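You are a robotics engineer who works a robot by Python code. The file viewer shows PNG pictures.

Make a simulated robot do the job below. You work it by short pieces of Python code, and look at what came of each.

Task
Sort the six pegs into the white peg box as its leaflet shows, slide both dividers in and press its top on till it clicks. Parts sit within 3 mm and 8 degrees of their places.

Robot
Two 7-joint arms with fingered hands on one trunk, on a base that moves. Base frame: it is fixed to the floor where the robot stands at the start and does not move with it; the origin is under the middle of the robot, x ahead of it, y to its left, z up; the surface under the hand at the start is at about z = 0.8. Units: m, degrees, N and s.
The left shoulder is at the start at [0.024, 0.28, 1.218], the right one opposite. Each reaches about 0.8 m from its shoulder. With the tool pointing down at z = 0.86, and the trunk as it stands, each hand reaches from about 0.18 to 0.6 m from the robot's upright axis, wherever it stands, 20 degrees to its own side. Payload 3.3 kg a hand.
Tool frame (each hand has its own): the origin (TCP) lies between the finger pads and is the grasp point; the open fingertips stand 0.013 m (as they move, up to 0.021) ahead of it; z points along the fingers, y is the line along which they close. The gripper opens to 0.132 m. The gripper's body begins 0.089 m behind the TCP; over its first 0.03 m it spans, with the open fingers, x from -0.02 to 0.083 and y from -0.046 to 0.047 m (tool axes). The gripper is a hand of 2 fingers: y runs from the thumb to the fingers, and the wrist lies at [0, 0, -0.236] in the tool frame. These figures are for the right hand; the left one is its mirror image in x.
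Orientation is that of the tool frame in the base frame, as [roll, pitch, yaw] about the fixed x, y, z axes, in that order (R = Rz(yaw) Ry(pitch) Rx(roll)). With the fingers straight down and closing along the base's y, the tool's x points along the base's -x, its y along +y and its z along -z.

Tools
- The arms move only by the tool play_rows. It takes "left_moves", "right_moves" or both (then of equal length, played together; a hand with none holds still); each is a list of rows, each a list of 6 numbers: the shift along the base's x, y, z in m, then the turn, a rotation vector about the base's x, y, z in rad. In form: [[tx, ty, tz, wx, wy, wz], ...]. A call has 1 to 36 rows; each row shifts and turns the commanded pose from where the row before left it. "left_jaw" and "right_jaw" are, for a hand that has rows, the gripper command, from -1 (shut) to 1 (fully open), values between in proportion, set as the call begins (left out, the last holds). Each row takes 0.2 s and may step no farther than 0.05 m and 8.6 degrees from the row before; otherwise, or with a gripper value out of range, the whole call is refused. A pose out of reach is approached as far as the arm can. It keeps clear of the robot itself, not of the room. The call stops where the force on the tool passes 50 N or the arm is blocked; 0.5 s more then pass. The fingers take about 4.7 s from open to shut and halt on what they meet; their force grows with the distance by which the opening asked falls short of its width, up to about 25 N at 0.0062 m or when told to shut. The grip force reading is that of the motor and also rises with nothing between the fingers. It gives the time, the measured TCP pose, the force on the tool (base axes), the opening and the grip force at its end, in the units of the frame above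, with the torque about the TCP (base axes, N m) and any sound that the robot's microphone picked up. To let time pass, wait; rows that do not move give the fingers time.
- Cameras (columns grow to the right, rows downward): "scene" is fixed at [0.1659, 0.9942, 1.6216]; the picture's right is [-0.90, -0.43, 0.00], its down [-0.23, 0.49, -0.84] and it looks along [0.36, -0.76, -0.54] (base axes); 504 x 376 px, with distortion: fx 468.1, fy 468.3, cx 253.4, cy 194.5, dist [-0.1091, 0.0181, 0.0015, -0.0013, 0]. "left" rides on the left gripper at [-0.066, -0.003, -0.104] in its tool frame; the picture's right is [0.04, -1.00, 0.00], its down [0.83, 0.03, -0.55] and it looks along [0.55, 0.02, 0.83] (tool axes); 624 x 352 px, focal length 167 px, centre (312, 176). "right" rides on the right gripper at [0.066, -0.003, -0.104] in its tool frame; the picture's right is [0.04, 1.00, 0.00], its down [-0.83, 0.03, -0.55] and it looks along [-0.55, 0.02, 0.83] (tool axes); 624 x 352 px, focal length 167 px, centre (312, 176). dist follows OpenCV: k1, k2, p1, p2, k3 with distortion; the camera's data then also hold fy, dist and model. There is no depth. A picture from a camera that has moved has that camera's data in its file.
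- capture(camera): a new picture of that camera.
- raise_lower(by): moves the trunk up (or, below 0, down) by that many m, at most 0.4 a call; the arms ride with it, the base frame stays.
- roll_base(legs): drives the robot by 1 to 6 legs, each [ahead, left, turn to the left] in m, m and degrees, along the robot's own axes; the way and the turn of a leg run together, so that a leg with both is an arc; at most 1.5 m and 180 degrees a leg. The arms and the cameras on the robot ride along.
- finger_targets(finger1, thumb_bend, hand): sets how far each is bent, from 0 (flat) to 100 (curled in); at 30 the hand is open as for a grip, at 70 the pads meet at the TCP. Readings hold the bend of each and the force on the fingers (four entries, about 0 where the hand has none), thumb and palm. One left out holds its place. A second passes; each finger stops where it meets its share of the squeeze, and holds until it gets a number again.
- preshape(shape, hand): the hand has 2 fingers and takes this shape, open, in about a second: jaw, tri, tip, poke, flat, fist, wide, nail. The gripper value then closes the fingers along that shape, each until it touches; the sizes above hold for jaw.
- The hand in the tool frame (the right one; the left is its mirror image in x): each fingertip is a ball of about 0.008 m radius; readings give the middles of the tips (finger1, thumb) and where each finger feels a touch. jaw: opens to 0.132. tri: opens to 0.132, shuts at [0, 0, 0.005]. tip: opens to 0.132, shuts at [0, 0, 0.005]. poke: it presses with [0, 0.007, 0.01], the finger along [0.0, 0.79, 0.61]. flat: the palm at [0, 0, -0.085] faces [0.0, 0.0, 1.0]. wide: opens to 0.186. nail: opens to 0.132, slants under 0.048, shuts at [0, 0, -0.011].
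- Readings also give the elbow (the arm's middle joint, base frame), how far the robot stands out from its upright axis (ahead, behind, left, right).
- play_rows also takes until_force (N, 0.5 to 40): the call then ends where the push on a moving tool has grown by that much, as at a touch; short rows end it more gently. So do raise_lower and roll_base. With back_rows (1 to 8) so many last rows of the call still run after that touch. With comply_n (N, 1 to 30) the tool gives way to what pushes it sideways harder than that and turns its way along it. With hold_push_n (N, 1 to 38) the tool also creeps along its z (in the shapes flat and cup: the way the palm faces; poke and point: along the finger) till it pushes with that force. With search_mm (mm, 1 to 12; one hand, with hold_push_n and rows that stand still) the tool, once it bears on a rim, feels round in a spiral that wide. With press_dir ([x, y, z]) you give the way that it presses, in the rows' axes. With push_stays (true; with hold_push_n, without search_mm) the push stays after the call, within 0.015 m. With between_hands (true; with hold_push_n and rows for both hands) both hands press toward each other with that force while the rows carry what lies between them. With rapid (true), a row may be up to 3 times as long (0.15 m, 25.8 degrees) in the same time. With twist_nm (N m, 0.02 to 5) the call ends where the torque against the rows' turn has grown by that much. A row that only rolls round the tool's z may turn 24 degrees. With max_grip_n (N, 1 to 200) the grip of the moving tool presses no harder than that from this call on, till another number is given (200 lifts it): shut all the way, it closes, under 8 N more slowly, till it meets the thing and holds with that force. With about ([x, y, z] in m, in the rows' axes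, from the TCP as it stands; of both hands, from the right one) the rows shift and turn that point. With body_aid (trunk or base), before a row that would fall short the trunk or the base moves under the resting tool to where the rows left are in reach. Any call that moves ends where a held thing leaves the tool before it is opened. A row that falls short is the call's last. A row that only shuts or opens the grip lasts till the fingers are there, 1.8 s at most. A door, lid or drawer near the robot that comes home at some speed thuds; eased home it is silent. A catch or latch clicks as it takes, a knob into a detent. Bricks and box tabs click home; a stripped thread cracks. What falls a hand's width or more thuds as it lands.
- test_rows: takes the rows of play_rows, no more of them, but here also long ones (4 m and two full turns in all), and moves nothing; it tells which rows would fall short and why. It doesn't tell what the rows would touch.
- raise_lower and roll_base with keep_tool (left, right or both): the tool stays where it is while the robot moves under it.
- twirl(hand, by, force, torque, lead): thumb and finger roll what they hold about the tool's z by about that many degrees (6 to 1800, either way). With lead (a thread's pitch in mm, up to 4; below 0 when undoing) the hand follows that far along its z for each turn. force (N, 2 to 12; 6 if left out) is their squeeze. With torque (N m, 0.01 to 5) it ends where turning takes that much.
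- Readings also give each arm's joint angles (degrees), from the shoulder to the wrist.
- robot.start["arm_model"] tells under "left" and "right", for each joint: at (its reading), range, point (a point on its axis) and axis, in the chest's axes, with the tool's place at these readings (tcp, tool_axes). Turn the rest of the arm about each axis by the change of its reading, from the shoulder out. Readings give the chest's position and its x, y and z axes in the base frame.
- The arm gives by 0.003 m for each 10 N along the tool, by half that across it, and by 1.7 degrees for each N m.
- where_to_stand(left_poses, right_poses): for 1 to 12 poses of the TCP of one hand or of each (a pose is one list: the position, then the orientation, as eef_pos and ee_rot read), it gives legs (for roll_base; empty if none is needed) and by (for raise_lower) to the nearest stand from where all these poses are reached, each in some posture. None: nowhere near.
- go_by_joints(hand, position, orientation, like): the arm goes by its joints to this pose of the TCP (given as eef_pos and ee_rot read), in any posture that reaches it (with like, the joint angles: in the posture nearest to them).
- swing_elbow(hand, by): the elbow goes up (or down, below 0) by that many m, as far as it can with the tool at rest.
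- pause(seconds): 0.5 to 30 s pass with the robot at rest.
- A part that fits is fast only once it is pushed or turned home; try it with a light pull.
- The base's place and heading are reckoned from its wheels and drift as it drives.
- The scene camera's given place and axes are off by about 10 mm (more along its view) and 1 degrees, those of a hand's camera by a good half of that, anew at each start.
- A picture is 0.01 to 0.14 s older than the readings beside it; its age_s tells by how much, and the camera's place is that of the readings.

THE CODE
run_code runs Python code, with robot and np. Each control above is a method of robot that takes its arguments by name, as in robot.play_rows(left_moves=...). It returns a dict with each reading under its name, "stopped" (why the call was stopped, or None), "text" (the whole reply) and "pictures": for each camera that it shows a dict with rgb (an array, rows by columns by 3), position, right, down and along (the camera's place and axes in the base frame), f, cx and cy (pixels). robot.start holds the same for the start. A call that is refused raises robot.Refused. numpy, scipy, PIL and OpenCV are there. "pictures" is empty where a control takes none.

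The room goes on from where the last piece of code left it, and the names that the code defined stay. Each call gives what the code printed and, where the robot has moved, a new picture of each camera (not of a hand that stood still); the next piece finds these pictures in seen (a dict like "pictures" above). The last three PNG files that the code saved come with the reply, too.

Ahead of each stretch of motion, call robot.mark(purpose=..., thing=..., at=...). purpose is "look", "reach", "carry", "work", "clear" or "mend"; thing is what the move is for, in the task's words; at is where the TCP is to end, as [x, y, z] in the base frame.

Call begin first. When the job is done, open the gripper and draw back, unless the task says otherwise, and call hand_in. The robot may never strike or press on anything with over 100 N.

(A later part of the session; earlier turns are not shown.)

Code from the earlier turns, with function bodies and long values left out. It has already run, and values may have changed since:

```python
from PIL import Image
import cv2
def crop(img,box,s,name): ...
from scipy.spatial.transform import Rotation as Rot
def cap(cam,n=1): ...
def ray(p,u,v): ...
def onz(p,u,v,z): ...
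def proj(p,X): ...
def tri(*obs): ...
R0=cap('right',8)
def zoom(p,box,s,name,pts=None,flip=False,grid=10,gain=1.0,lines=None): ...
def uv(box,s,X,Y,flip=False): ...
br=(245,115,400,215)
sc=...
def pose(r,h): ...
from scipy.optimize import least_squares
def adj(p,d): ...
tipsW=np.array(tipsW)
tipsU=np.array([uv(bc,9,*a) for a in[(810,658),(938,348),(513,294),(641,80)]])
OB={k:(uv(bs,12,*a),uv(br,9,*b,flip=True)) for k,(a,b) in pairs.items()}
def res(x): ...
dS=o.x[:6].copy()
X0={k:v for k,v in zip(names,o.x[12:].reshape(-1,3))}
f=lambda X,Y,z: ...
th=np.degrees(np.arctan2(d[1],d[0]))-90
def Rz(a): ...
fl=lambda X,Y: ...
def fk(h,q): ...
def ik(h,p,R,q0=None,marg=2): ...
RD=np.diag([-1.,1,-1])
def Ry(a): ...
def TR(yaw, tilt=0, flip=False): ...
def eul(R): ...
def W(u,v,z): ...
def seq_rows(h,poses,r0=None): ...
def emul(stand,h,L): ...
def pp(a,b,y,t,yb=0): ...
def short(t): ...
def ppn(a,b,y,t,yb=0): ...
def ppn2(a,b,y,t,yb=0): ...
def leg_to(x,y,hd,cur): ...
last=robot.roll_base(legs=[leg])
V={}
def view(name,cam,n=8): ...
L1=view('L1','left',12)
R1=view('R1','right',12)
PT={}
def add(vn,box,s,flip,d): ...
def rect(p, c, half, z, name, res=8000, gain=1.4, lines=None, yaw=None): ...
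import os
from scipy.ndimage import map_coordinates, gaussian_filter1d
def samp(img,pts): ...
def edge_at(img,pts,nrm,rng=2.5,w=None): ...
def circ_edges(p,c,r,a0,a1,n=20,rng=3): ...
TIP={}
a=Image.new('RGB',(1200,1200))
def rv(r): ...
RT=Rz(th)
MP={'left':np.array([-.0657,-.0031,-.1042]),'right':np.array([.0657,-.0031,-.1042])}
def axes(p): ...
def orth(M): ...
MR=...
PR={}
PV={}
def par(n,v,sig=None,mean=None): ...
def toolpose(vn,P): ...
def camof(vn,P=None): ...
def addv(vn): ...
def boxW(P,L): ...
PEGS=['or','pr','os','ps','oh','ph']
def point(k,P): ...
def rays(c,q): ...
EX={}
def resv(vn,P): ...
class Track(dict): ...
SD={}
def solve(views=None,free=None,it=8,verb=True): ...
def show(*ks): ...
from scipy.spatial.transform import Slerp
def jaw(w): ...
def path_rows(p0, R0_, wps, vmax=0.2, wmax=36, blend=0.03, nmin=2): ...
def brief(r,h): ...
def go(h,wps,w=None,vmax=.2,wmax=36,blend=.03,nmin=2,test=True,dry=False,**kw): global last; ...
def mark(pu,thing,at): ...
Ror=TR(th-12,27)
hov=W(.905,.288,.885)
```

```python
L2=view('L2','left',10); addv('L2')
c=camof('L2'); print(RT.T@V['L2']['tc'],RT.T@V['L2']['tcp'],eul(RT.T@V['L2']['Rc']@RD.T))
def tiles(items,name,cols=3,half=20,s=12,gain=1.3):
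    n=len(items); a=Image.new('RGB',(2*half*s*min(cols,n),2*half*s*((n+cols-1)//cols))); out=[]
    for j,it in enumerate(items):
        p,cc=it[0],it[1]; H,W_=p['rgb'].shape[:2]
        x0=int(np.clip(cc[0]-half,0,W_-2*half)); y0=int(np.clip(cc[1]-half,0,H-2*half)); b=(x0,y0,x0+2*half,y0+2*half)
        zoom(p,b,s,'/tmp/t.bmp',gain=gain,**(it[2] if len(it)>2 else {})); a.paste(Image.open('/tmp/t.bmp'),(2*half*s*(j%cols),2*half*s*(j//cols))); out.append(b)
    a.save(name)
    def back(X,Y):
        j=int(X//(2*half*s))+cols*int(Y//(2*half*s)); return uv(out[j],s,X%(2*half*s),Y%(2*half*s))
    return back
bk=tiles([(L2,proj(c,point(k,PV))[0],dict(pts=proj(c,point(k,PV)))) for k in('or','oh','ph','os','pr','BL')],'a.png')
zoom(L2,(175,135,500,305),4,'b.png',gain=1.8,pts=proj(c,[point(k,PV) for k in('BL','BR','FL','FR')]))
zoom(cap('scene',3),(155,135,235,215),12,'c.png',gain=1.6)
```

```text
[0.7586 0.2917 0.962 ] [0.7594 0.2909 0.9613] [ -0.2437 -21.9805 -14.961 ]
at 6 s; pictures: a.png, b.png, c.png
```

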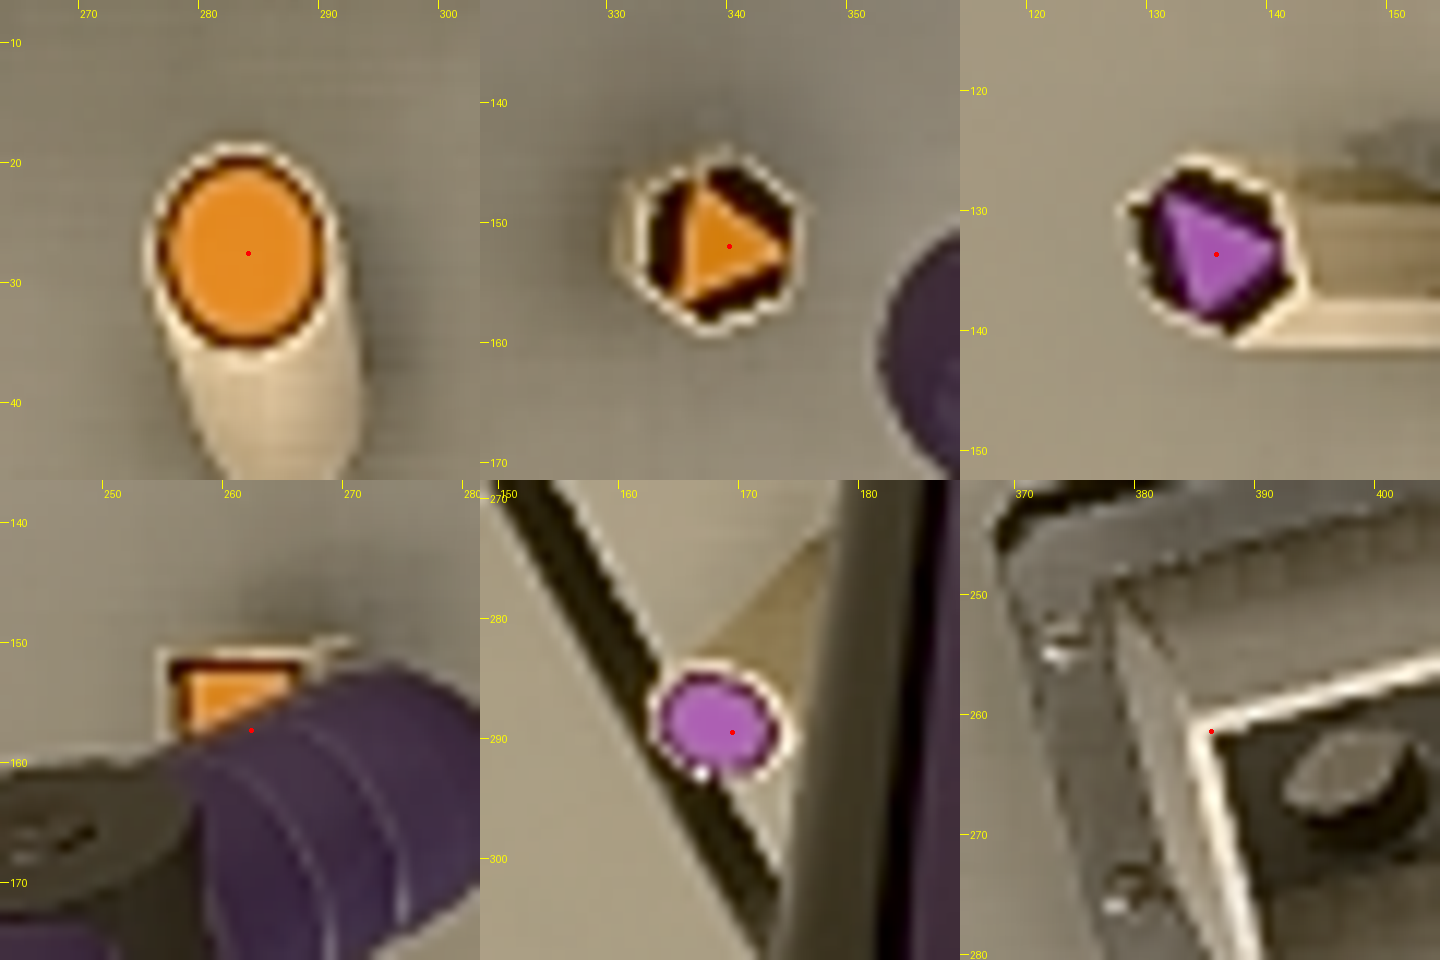

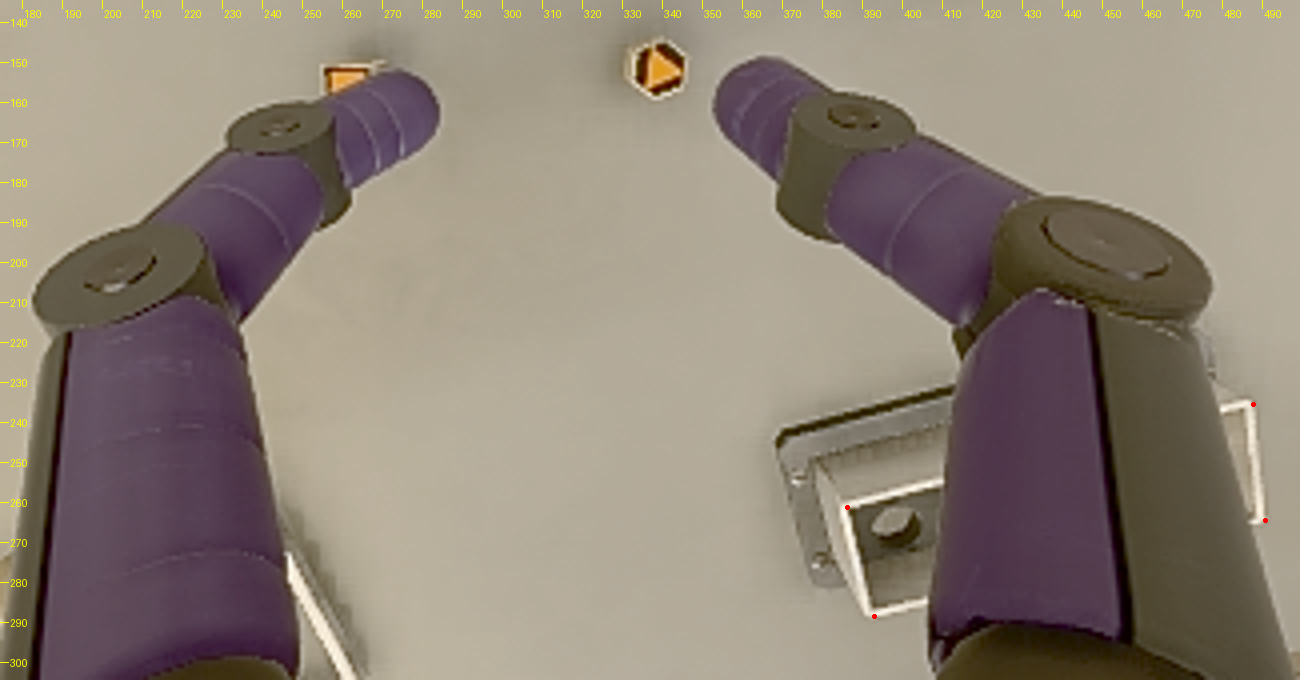

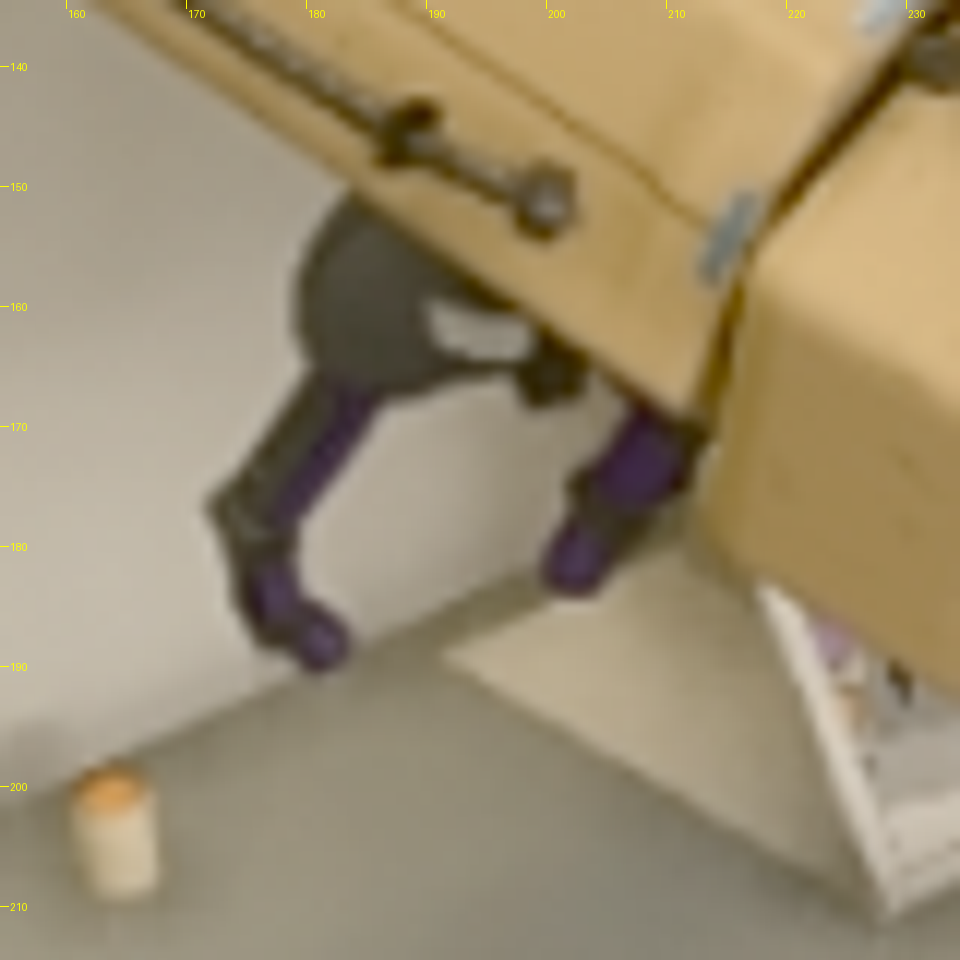

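```python
for k,xy in{'or':(242,252),'oh':(720,243),'ph':(1212,250),'pr':(720,720),'BL':(1198,725)}.items(): PT[k]['L2']=bk(*xy)
add('L2',(175,135,500,305),4,False,dict(FL=(870,613),BR=(1249,402),FR=(1260,519)))
solve(it=15); show('m_left','m_right','box','rim','plate','ztab','hpeg',*PEGS)
a=Image.new('RGB',(1520,1280))
for j,vn in enumerate(('L1','R1')): a.paste(rect(camof(vn),PV['box'][:2],(.04,.095),PV['plate'][2],None,gain=1.8),(0,640*j))
a.save('a.png')
a=Image.new('RGB',(1440,960))
zt=PV['ztab'][0]+PV['hpeg'][0]
for j,k in enumerate(('or','oh','ph','os','pr')): a.paste(rect(camof('L2'),PV[k][:2],(.02,.02),zt,None,res=12000,gain=1.1),(480*(j%3),480*(j//3)))
a.paste(rect(camof('R1'),PV['os'][:2],(.02,.02),zt,None,res=12000,gain=1.1),(960,480))
a.save('b.png')
c=camof('L2')
def ontoolx(c,u,v,x):
    o,d=ray(c,u,v); o=c['R'].T@(o-c['t']); d=c['R'].T@d; return o+d*(x-o[0])/d[0]
for xy in[(281,124),(853,117),(119,268),(1106,241)]: print(ontoolx(c,*uv((175,135,500,305),4,*xy),-.010))
c=camof('L1')
for xy in[(213,485),(1166,454),(157,632),(1243,590)]: print(ontoolx(c,*fl(*xy),-.010))
print(last['left_bend'])
```

```text
{'R0': 1.02, 'S0': 0.42, 'L1': 0.69, 'R1': 0.22, 'L2': 0.22}
m_left [ 6.8  6.8  3.3  1.   1.3 -8.5] +- [0.4 0.4 0.6 1.8 2.5 1.2]
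m_right [ 6.8 -3.2 -9.1 -2.6 -7.1 -0.6] +- [0.4 0.4 0.6 1.9 2.5 1.4]
box [529.4 150.8   0.2] +- [0.6 0.5 2.3]
rim [ 27.5  81.3 835.8] +- [0.2 0.2 1. ]
plate [ 12.5  53.8 810.8] +- [0.3 0.4 1.5]
ztab [798.3] +- [7.1]
hpeg [28.3] +- [7.1]
or [925.  285.5   0. ] +- [   1.2    0.7 1000. ]
pr [603.2 611.6   0. ] +- [   0.9    1.3 1000. ]
os [775.9 370.7   0. ] +- [   1.2    1.  1000. ]
ps [ 692.8 -217.7    0. ] +- [   1.4    1.4 1000. ]
oh [749.6 257.3   0. ] +- [   0.8    0.6 1000. ]
ph [861.6 536.    0. ] +- [   1.1    1.3 1000. ]
[-0.01    0.0449 -0.0143]
[-0.01   -0.0387 -0.0172]
[-0.01    0.0526 -0.0455]
[-0.01   -0.0552 -0.0454]
[-0.01    0.0677 -0.019 ]
[-0.01   -0.0683 -0.0182]
[-0.01    0.0573 -0.049 ]
[-0.01   -0.058  -0.0469]
[55.0, 55.0]
at 6 s; pictures: a.png, b.png
```

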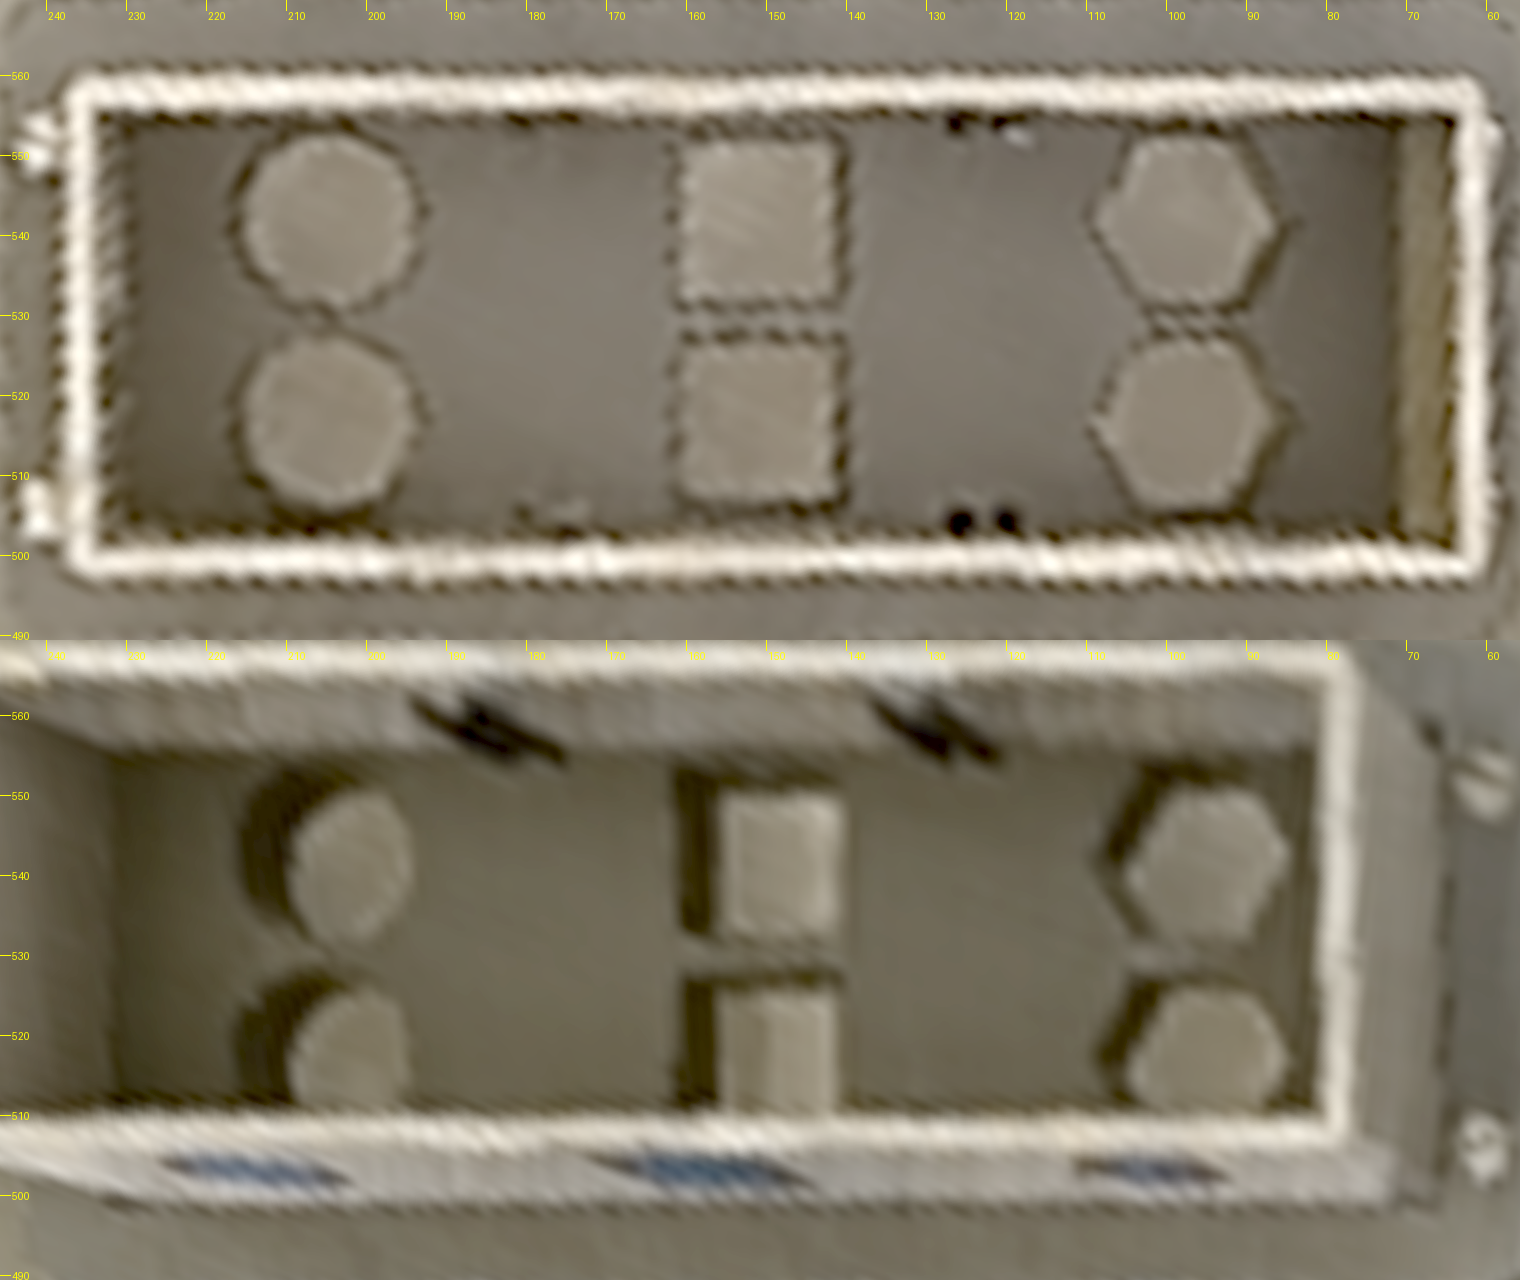

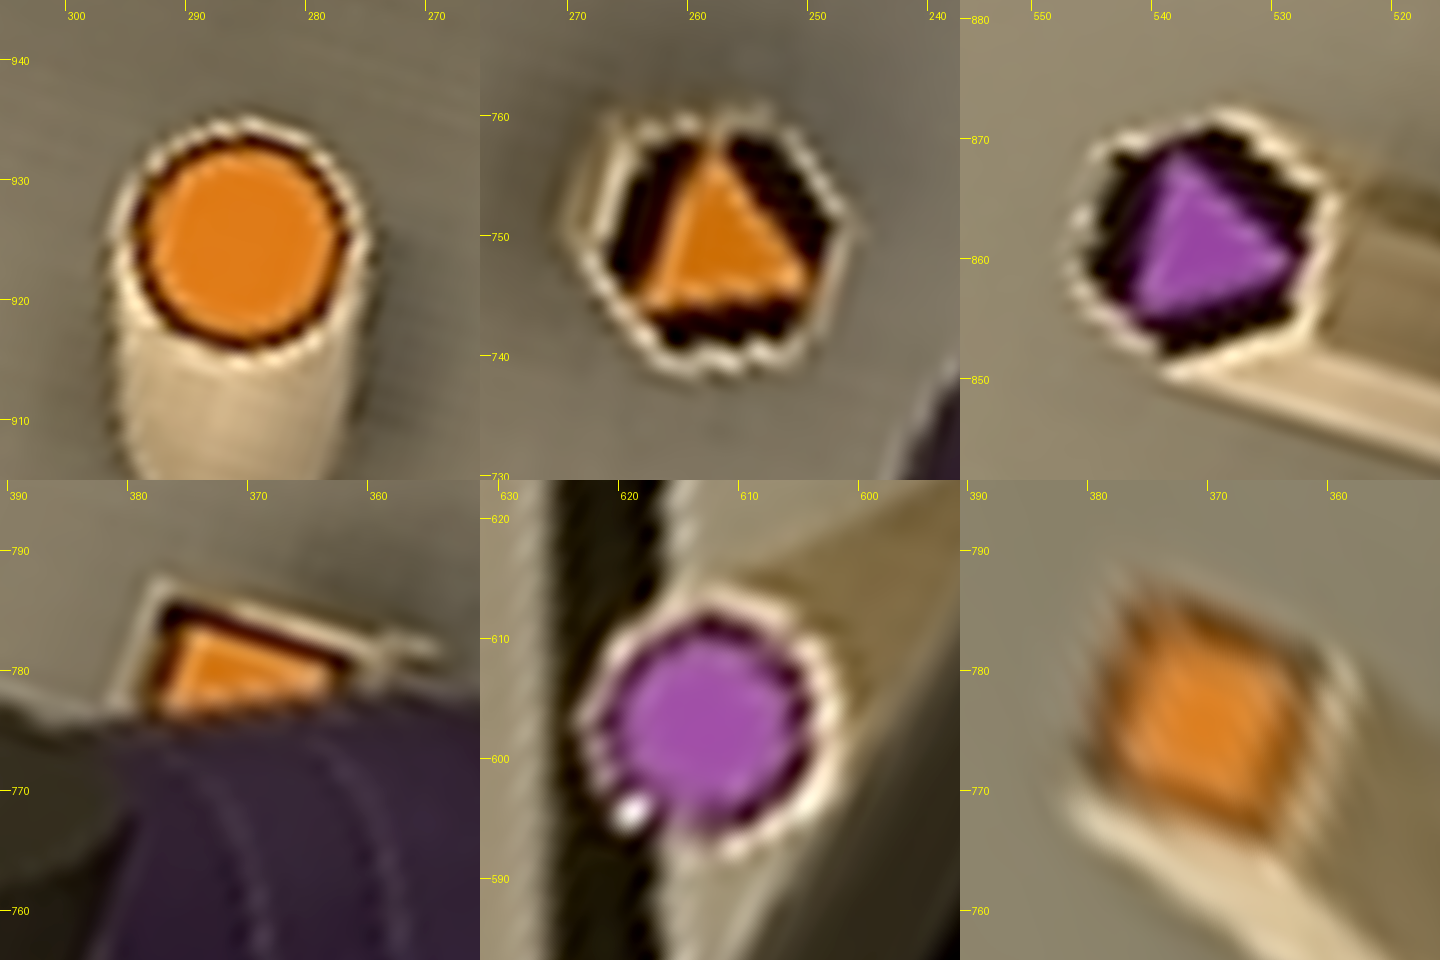

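```python
def curve_obs(vn,name,fn,rng=2.,w=None,sig=.4,thr=4):
    # fn(P) -> (points, tangents) in the world; finds image edges near them
    c=camof(vn); X,Tn=fn(PV); a=proj(c,X); t=proj(c,X+1e-4*Tn)-a; t/=np.linalg.norm(t,axis=1)[:,None]; n=np.stack([-t[:,1],t[:,0]],1)
    q,g=edge_at(c['rgb'],a,n,rng,w); ok=g>thr
    EX.setdefault(vn,{})[name]=lambda c,P:(((proj(c,fn(P)[0])-q)*n).sum(1))[ok]/sig
    return q[ok]
par('rr',.0105,.002); par('rmark',.0078,.002)
def circ(k,rn,top,a0=0,a1=345,n=24):
    a=np.radians(np.linspace(a0,a1,n)); D=np.stack([np.cos(a),np.sin(a),0*a],1); Tn=np.stack([-np.sin(a),np.cos(a),0*a],1)
    return lambda P:(([P[k][0],P[k][1],P['ztab'][0]+top*P['hpeg'][0]]+D*P[rn][0])@RT.T,Tn@RT.T)
for it in range(2):
    q1=curve_obs('L2','or_mark',circ('or','rmark',1),w=[-1,-.5,0],rng=1.5)
    q2=curve_obs('L2','or_top',circ('or','rr',1,-85,85,12),w=[-1,-1,-1],rng=1.2)
    q3=curve_obs('L2','or_bot',circ('or','rr',0,95,265,14),w=[-1,-.6,0],rng=2.5)
    q4=curve_obs('R1','or_bot',circ('or','rr',0,135,290,8),w=[-1,-.3,.5],rng=1.5)
    q5=curve_obs('L1','pr_bot',circ('pr','rr',0,180,340,8),w=[-1,0,1],rng=1.5,thr=2)
    solve(it=5)
show('ztab','hpeg','rr','rmark','or','rim','plate')
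def cl(vn,fn): return proj(camof(vn),fn(PV)[0])
tiles([(L2,(284,32),dict(pts=np.vstack([q1,q2,q3]),lines=[cl('L2',circ('or','rr',0,95,265))])),(R1,q4.mean(0),dict(pts=q4,lines=[cl('R1',circ('or','rr',0))])),(L1,q5.mean(0),dict(pts=q5,lines=[cl('L1',circ('pr','rr',0))]))],'a.png')
c=camof('L2'); Xw=np.array([W(.975,v,.8) for v in(.34,.4,.5,.6)]); a=proj(c,Xw); q,g=edge_at(c['rgb'],a,np.tile([0,-1.],(4,1)),6,[1,1,1])
print([(RT.T@onz(c,*u,.8)).round(4) for u in q])
```

```text
{'R0': 1.02, 'S0': 0.43, 'L1': 0.65, 'R1': 0.28, 'L2': 0.44}
{'R0': 1.02, 'S0': 0.43, 'L1': 0.65, 'R1': 0.28, 'L2': 0.42}
ztab [800.2] +- [1.3]
hpeg [26.4] +- [0.5]
rr [10.5] +- [0.1]
rmark [7.5] +- [0.1]
or [924.8 285.4   0. ] +- [   1.1    0.5 1000. ]
rim [ 27.4  81.3 835.9] +- [0.2 0.2 0.9]
plate [ 12.5  53.8 810.9] +- [0.3 0.4 1.5]
[array([0.9808, 0.3377, 0.8   ]), array([0.978 , 0.3987, 0.8   ]), array([0.9817, 0.4963, 0.8   ]), array([0.9812, 0.596 , 0.8   ])]
at 6 s; pictures: a.png
```

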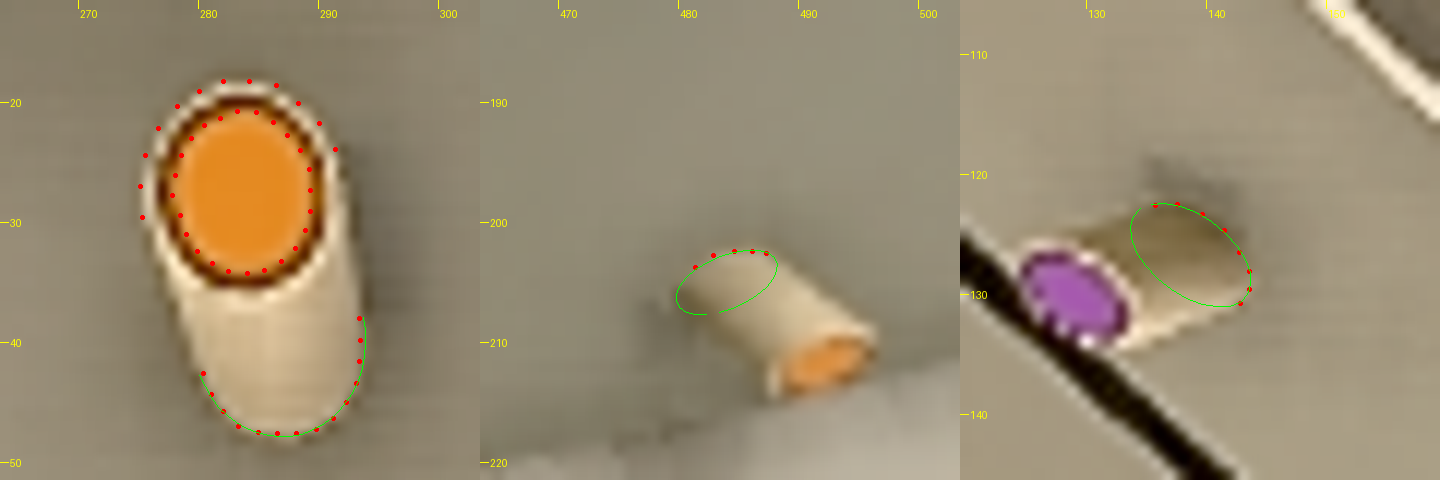

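```python
PR['ztab']=(np.array([.8]),np.array([.002]))
Ror=TR(th-12,25)
def tcp_for(G,R): return G-R@[0,0,.005]
G=W(*PV['or'][:2],.8222)
go('left',[(tcp_for(G+[0,0,.055],Ror),Ror),(tcp_for(G+[0,0,.022],Ror),Ror),(tcp_for(G,Ror),Ror)],dry=True)
go('left',[(tcp_for(G+[-.005,0,.05],Ror),Ror),(tcp_for(G+[0,0,.022],Ror),Ror)],w=.034,vmax=.15)
print(RT.T@tcp_for(G+[0,0,.022],Ror))
L3=view('L3','left',8); addv('L3'); c=camof('L3'); print(RT.T@L3['tc'])
zoom(L3,(255,105,385,200),10,'a.png',lines=[cl('L3',circ('or','rr',1)),cl('L3',circ('or','rr',0))],gain=1.3)
```

```text
8 every row is in reach
left fingertips at the last pose, as now bent (base frame): [[0.983, -0.001, 0.823], [0.949, -0.057, 0.822]]
left t 9.0 T [922.3 286.4 849.1] rot [  0.1 -25.1 -12. ] F [-0.  -0.2 -0.3] w 0.0327 gf 0.0 ff [0.1, 0.1, 0.1, 0.0, 0.0, 0.0] stop None
   tips [[-0.0008, 0.0243, 0.0047], [-0.0001, -0.0251, 0.0045]] q [90.3, 20.0, -128.0, 41.7, -42.7, 9.2, -133.1] chest [0.2587, 0.1212, 1.2192]
   > left joints allow a turn about the tool's z of: [50.0, -360.0]
[0.9227 0.2858 0.8487]
[0.9218 0.2859 0.8499]
at 9 s; pictures: scene, left, a.png
```

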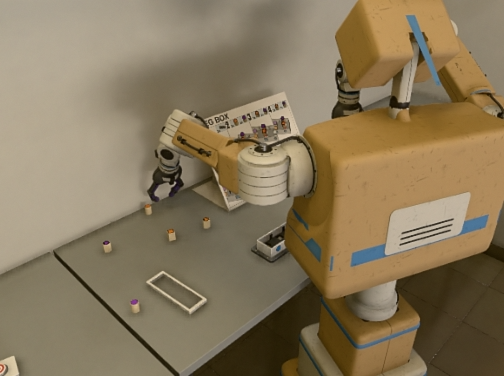

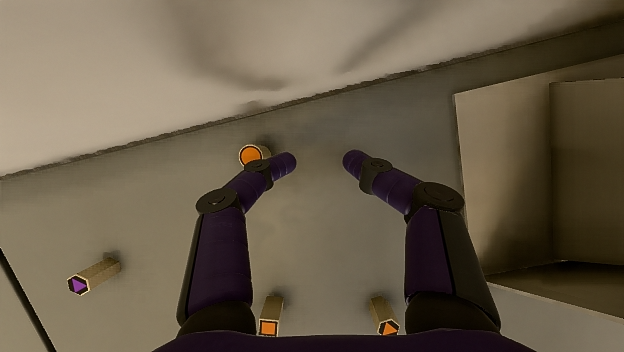

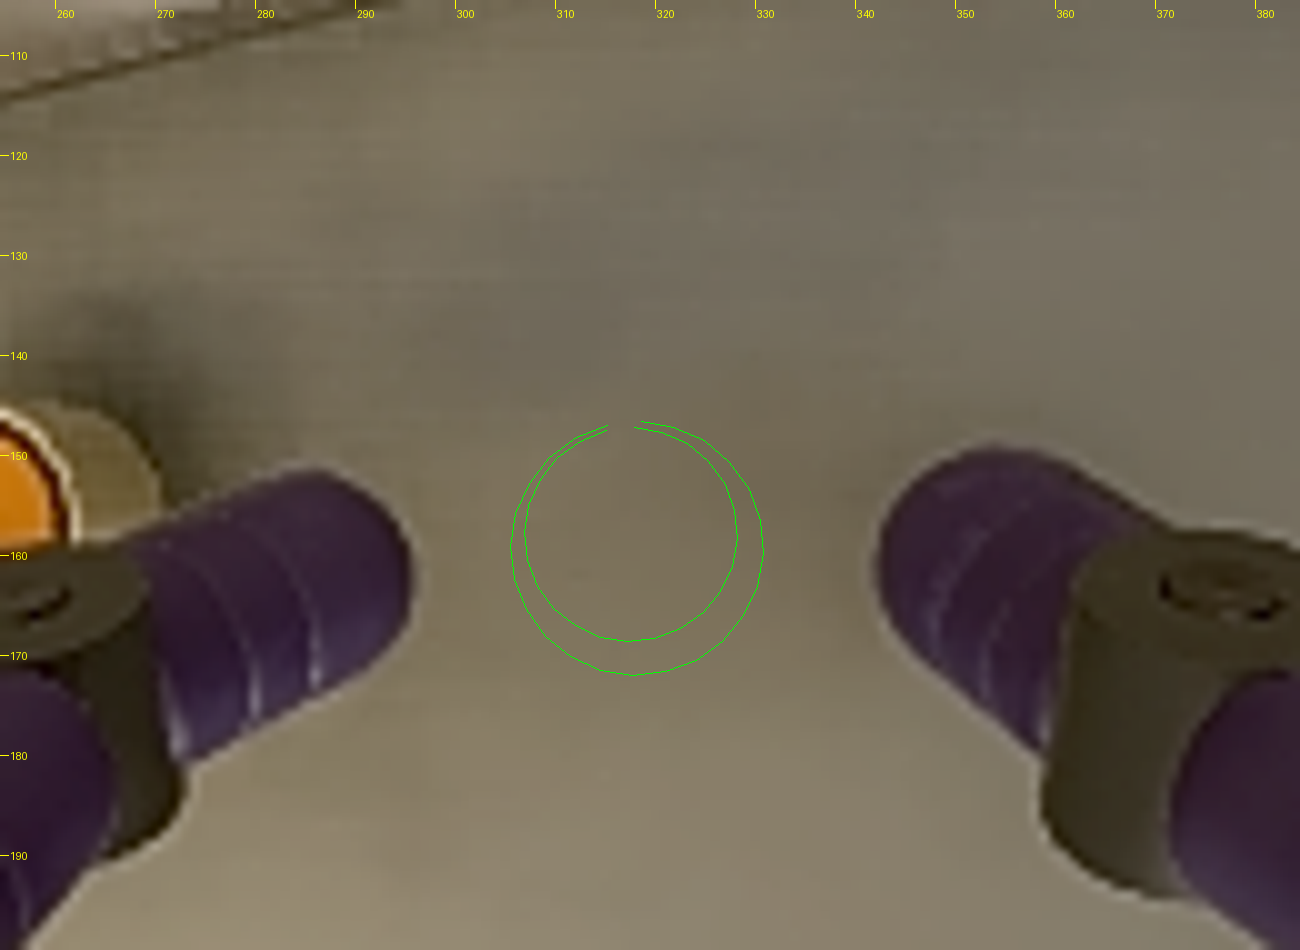

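```python
S3=cap('scene',4); cs=camof('S0')
L3b=cap('left',3)
print(np.abs(L3b['rgb'].astype(int)-L3['rgb']).max())
zoom(S3,(90,150,300,330),6,'a.png',pts=proj(cs,[point(k,PV) for k in PEGS+['l1','l2','l3','l4','FL','BL']]))
c=camof('L3')
X=RT.T@onz(c,250.5,156.5,.8266); print(X)
bk=tiles([(L3,(254,157))]+[(L3,proj(c,point(k,PV))[0],dict(pts=proj(c,point(k,PV)))) for k in('oh','ph','os')],'b.png',cols=2,half=25,gain=1.5)
```

```text
15
[0.9403 0.3398 0.8266]
at 9 s; pictures: a.png, b.png
```

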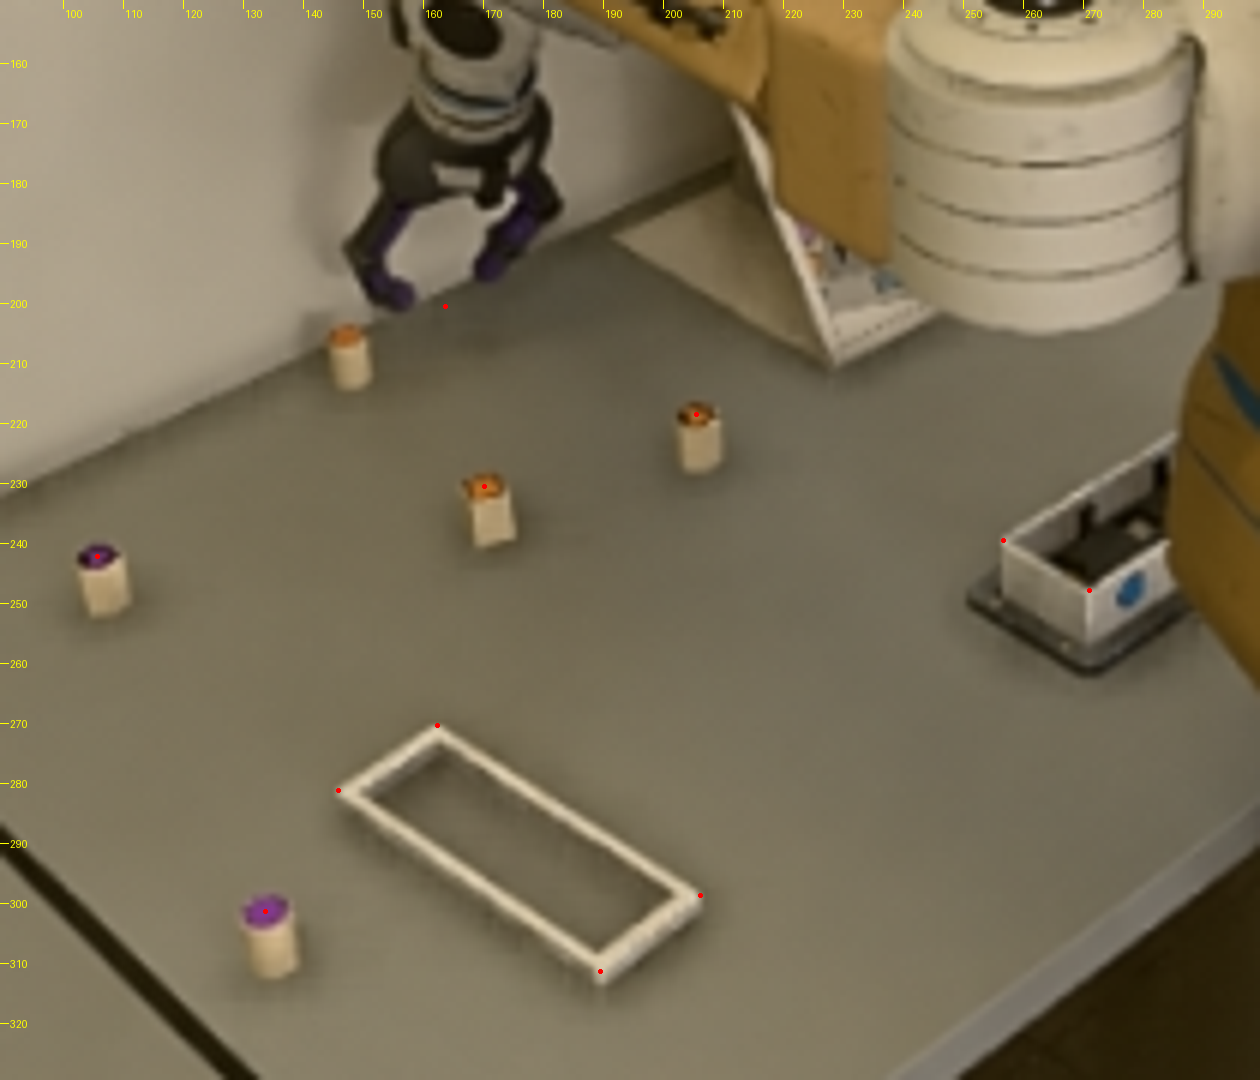

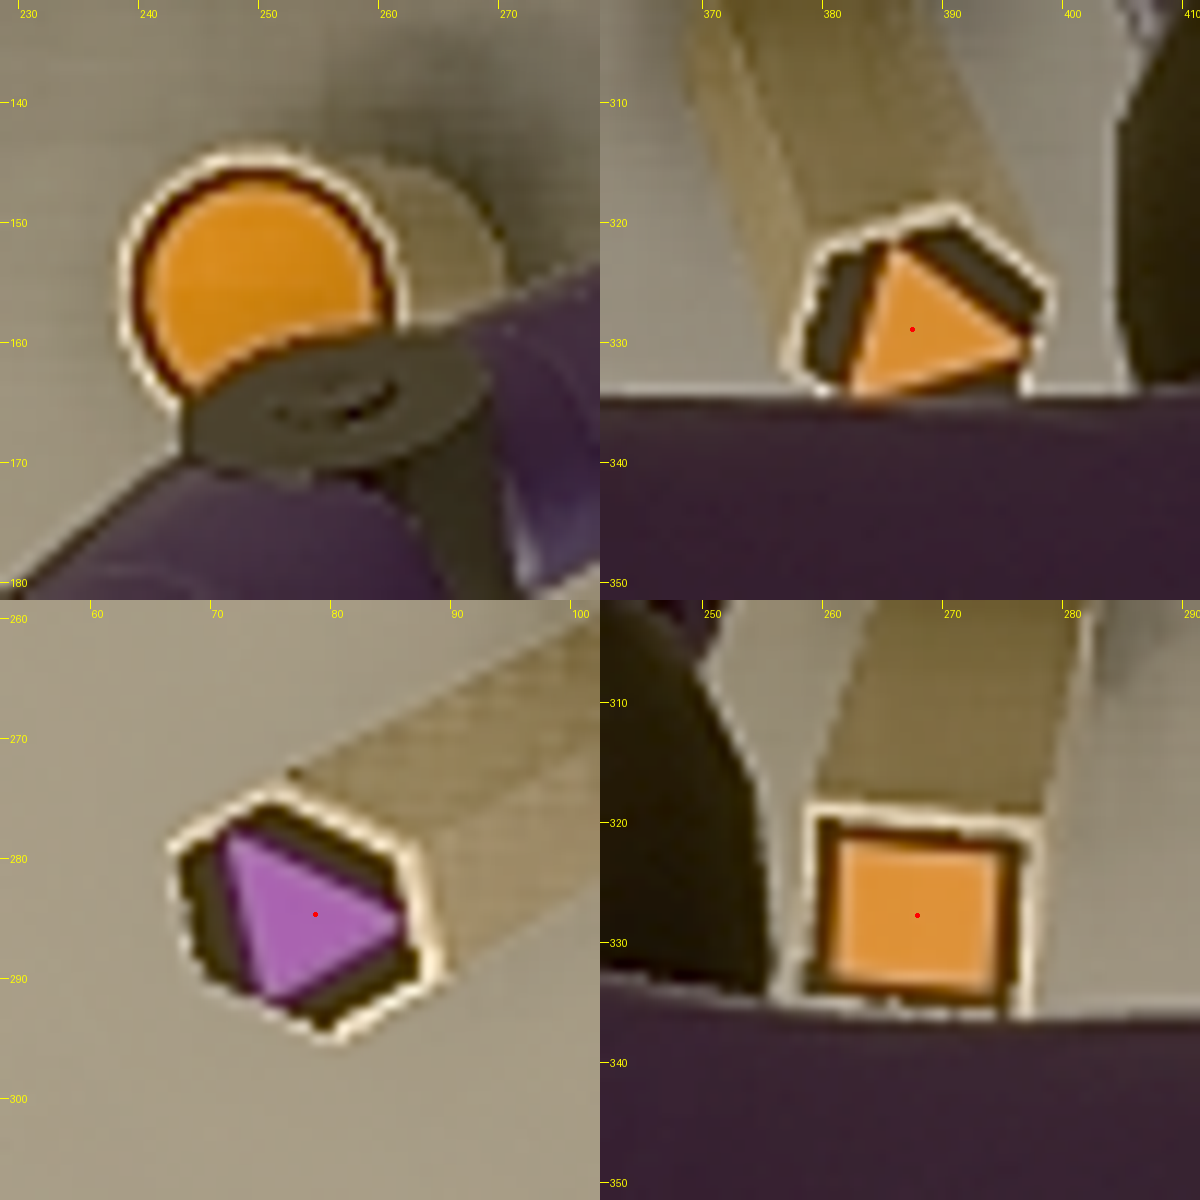

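```python
def poly(k,rn,n,top=1,off=0,sides=None,m=4,fr=.6):
    # regular n-gon, apothem P[rn]; first face normal at yaw+off
    sides=range(n) if sides is None else sides
    def fn(P):
        X=[];T_=[]; r=P[rn][0]
        for i in sides:
            a=P[k][2]+np.radians(off)+2*np.pi*i/n; d=np.array([np.cos(a),np.sin(a),0]); t=np.array([-d[1],d[0],0])
            X.append(np.array([P[k][0],P[k][1],P['ztab'][0]+top*P['hpeg'][0]])+r*d+np.linspace(-fr,fr,m)[:,None]*t*r*np.tan(np.pi/n)); T_.append(np.tile(t,(m,1)))
        return np.vstack(X)@RT.T,np.vstack(T_)@RT.T
    return fn
par('or2',[.9405,.3408,0]); par('ah',.0102,.002); par('atri',.0042,.002); par('as',.0097,.002); par('asm',.007,.002)
PV['oh'][2]=np.radians(5);PV['ph'][2]=np.radians(14);PV['os'][2]=np.radians(-17)
for it in range(3):
    Q={}
    Q['a']=curve_obs('L3','or_mark',circ('or2','rmark',1,-100,120,16),w=[-1,-.5,0],rng=1.5)
    Q['b']=curve_obs('L3','or_top',circ('or2','rr',1,-30,110,10),w=[-1,-1,-1],rng=1.)
    Q['c']=curve_obs('L3','or_bot',circ('or2','rr',0,-90,-25,6),w=[-1,-.6,.3],rng=1.5,thr=2)
    Q['d']=curve_obs('L3','oh_m',poly('oh','atri',3,off=60),w=[-1,-.5,0],rng=1.3)
    Q['e']=curve_obs('L3','ph_m',poly('ph','atri',3,off=60),w=[-1,0,-1],rng=1.5)
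    Q['f']=curve_obs('L3','ph_o',poly('ph','ah',6,sides=[0,1,2,3]),w=[-1,-1,-1],rng=1.)
    Q['g']=curve_obs('L3','os_m',poly('os','asm',4),w=[-1,-.5,0],rng=1.3)
    Q['h']=curve_obs('L3','os_o',poly('os','as',4,sides=[0,1,3]),w=[-1,-1,-1],rng=1.)
    curve_obs('L2','oh_m',poly('oh','atri',3,off=60),w=[-1,-.5,0],rng=1.3);curve_obs('L2','ph_m',poly('ph','atri',3,off=60),w=[-1,0,-1],rng=1.3)
    curve_obs('L2','oh_o',poly('oh','ah',6),w=[-1,-1,-1],rng=1.)
    solve(it=4,verb=it==2)
show('m_left','v_L3','ztab','hpeg','rr','or2','oh','ph','os','ah','as','atri','asm','box','rim')
def tipfit(vn,a1=(-50,100),a2=(80,225)):
    c=camof(vn); out=[];qs=[]
    for i in range(2):
        x=V[vn]['tips'][i].copy(); x[2]=.0047
        for it in range(2):
            uvc=proj(c,c['t']+c['R']@x)[0]; left=uvc[0]<316
            q=circ_edges(V[vn],uvc,11,*(a1 if left else a2),rng=2.)
            o=least_squares(lambda y:(np.linalg.norm(np.cross(rays(c,q),c['t']+c['R']@[y[0],y[1],.0047]-c['position']),axis=1)-y[2])*3000,[x[0],x[1],.008],loss='cauchy')
            x[:2]=o.x[:2]
        out.append(o.x*1000); qs.append(q)
    return np.array(out),np.vstack(qs)
tp,q=tipfit('L3'); print(tp)
Ror=TR(th-10,30)
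G=W(*PV['or2'][:2],.8222)
go('left',[(tcp_for(G+[0,0,.022],Ror),Ror),(tcp_for(G,Ror),Ror)],vmax=.08,blend=.01,dry=True)
```

```text
{'R0': 1.03, 'S0': 0.43, 'L1': 0.67, 'R1': 0.27, 'L2': 0.53, 'L3': 0.59}
m_left [ 7.2  6.8  3.2  1.3 -1.7 -8.4] +- [0.4 0.3 0.6 1.3 1.9 1.1]
v_L3 [-0.1  0.2 -0.2 -0.9  0.  -0.4] +- [0.4 0.3 0.3 1.3 1.4 1.3]
ztab [799.8] +- [0.9]
hpeg [26.7] +- [0.4]
rr [10.4] +- [0.1]
or2 [940.3 340.    0. ] +- [   0.5    0.4 1000. ]
oh [749.9 257.  119.3] +- [ 0.4  0.4 24.5]
ph [861.9 536.2 291. ] +- [ 0.5  0.8 23.1]
os [ 776.6  370.7 -344.7] +- [ 0.4  0.4 23. ]
ah [10.8] +- [0.1]
as [10.2] +- [0.1]
atri [4.5] +- [0.1]
asm [6.4] +- [0.1]
box [530.  150.6  -0. ] +- [0.5 0.4 2.2]
rim [ 27.4  81.3 835.5] +- [0.2 0.2 0.8]
[[ -0.7405  24.3326   7.7034]
 [ -0.2132 -24.9875   8.2867]]
7 every row is in reach
left fingertips at the last pose, as now bent (base frame): [[1.011, 0.038, 0.822], [0.987, -0.005, 0.822]]
at 9 s; pictures: scene
```

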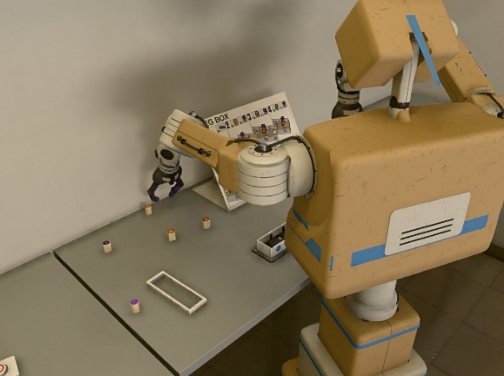

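```python
GM={'left':np.array([-.0004,-.0003,.0046]),'right':np.array([.0004,.0003,.0046])}
def tcp_for(G,R,h='left'): return np.array(G)-R@GM[h]
def go(h,wps,w=None,vmax=.2,wmax=36,blend=.03,nmin=2,test=True,dry=False,frm=None,**kw):
    global last
    p,R=pose(last,h) if frm is None else toolpose(frm,PV)
    rows=path_rows(p,R,wps,vmax,wmax,blend,nmin)
    assert len(rows)<=36,len(rows)
    if test or dry:
        t=robot.test_rows(**{h+'_moves':rows})['text']
        if dry: print(len(rows),t.split('\n')[0]); return
        if not t.startswith('every'): raise RuntimeError(t)
    a={h+'_moves':rows}
    if w is not None: a[h+'_jaw']=jaw(w)
    last=robot.play_rows(**a,**kw); brief(last,h); return last
mark('reach','orange round peg',tcp_for(G,Ror))
go('left',[(tcp_for(G+[0,0,.022],Ror),Ror),(tcp_for(G+[0,0,.001],Ror),Ror)],vmax=.06,blend=.008,frm='L3')
def look(vn,h,n=8):
    view(vn,h,n); addv(vn); return V[vn]
L4=look('L4','left'); c=camof('L4')
print(RT.T@(c['t']+c['R']@GM['left']),RT.T@G)
zoom(L4,(255,105,385,200),10,'a.png',lines=[cl('L4',circ('or2','rr',1))],gain=1.3)
```

```text
left t 11.2 T [936.9 341.1 827.1] rot [ -0.2 -29.9 -10.5] F [0.2 0.4 0.3] w 0.0327 gf 0.1 ff [0.0, 0.0, 0.0, 0.0, 0.1, 0.0] stop None
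   tips [[-0.0008, 0.0243, 0.0047], [-0.0001, -0.0251, 0.0045]] q [87.7, 29.5, -127.9, 48.3, -33.8, 2.0, -134.9] chest [0.2588, 0.1215, 1.2192]
   > left joints allow a turn about the tool's z of: [50.0, -360.0]
[0.9393 0.3406 0.8228] [0.9403 0.34   0.8222]
at 11 s; pictures: scene, left, a.png
```

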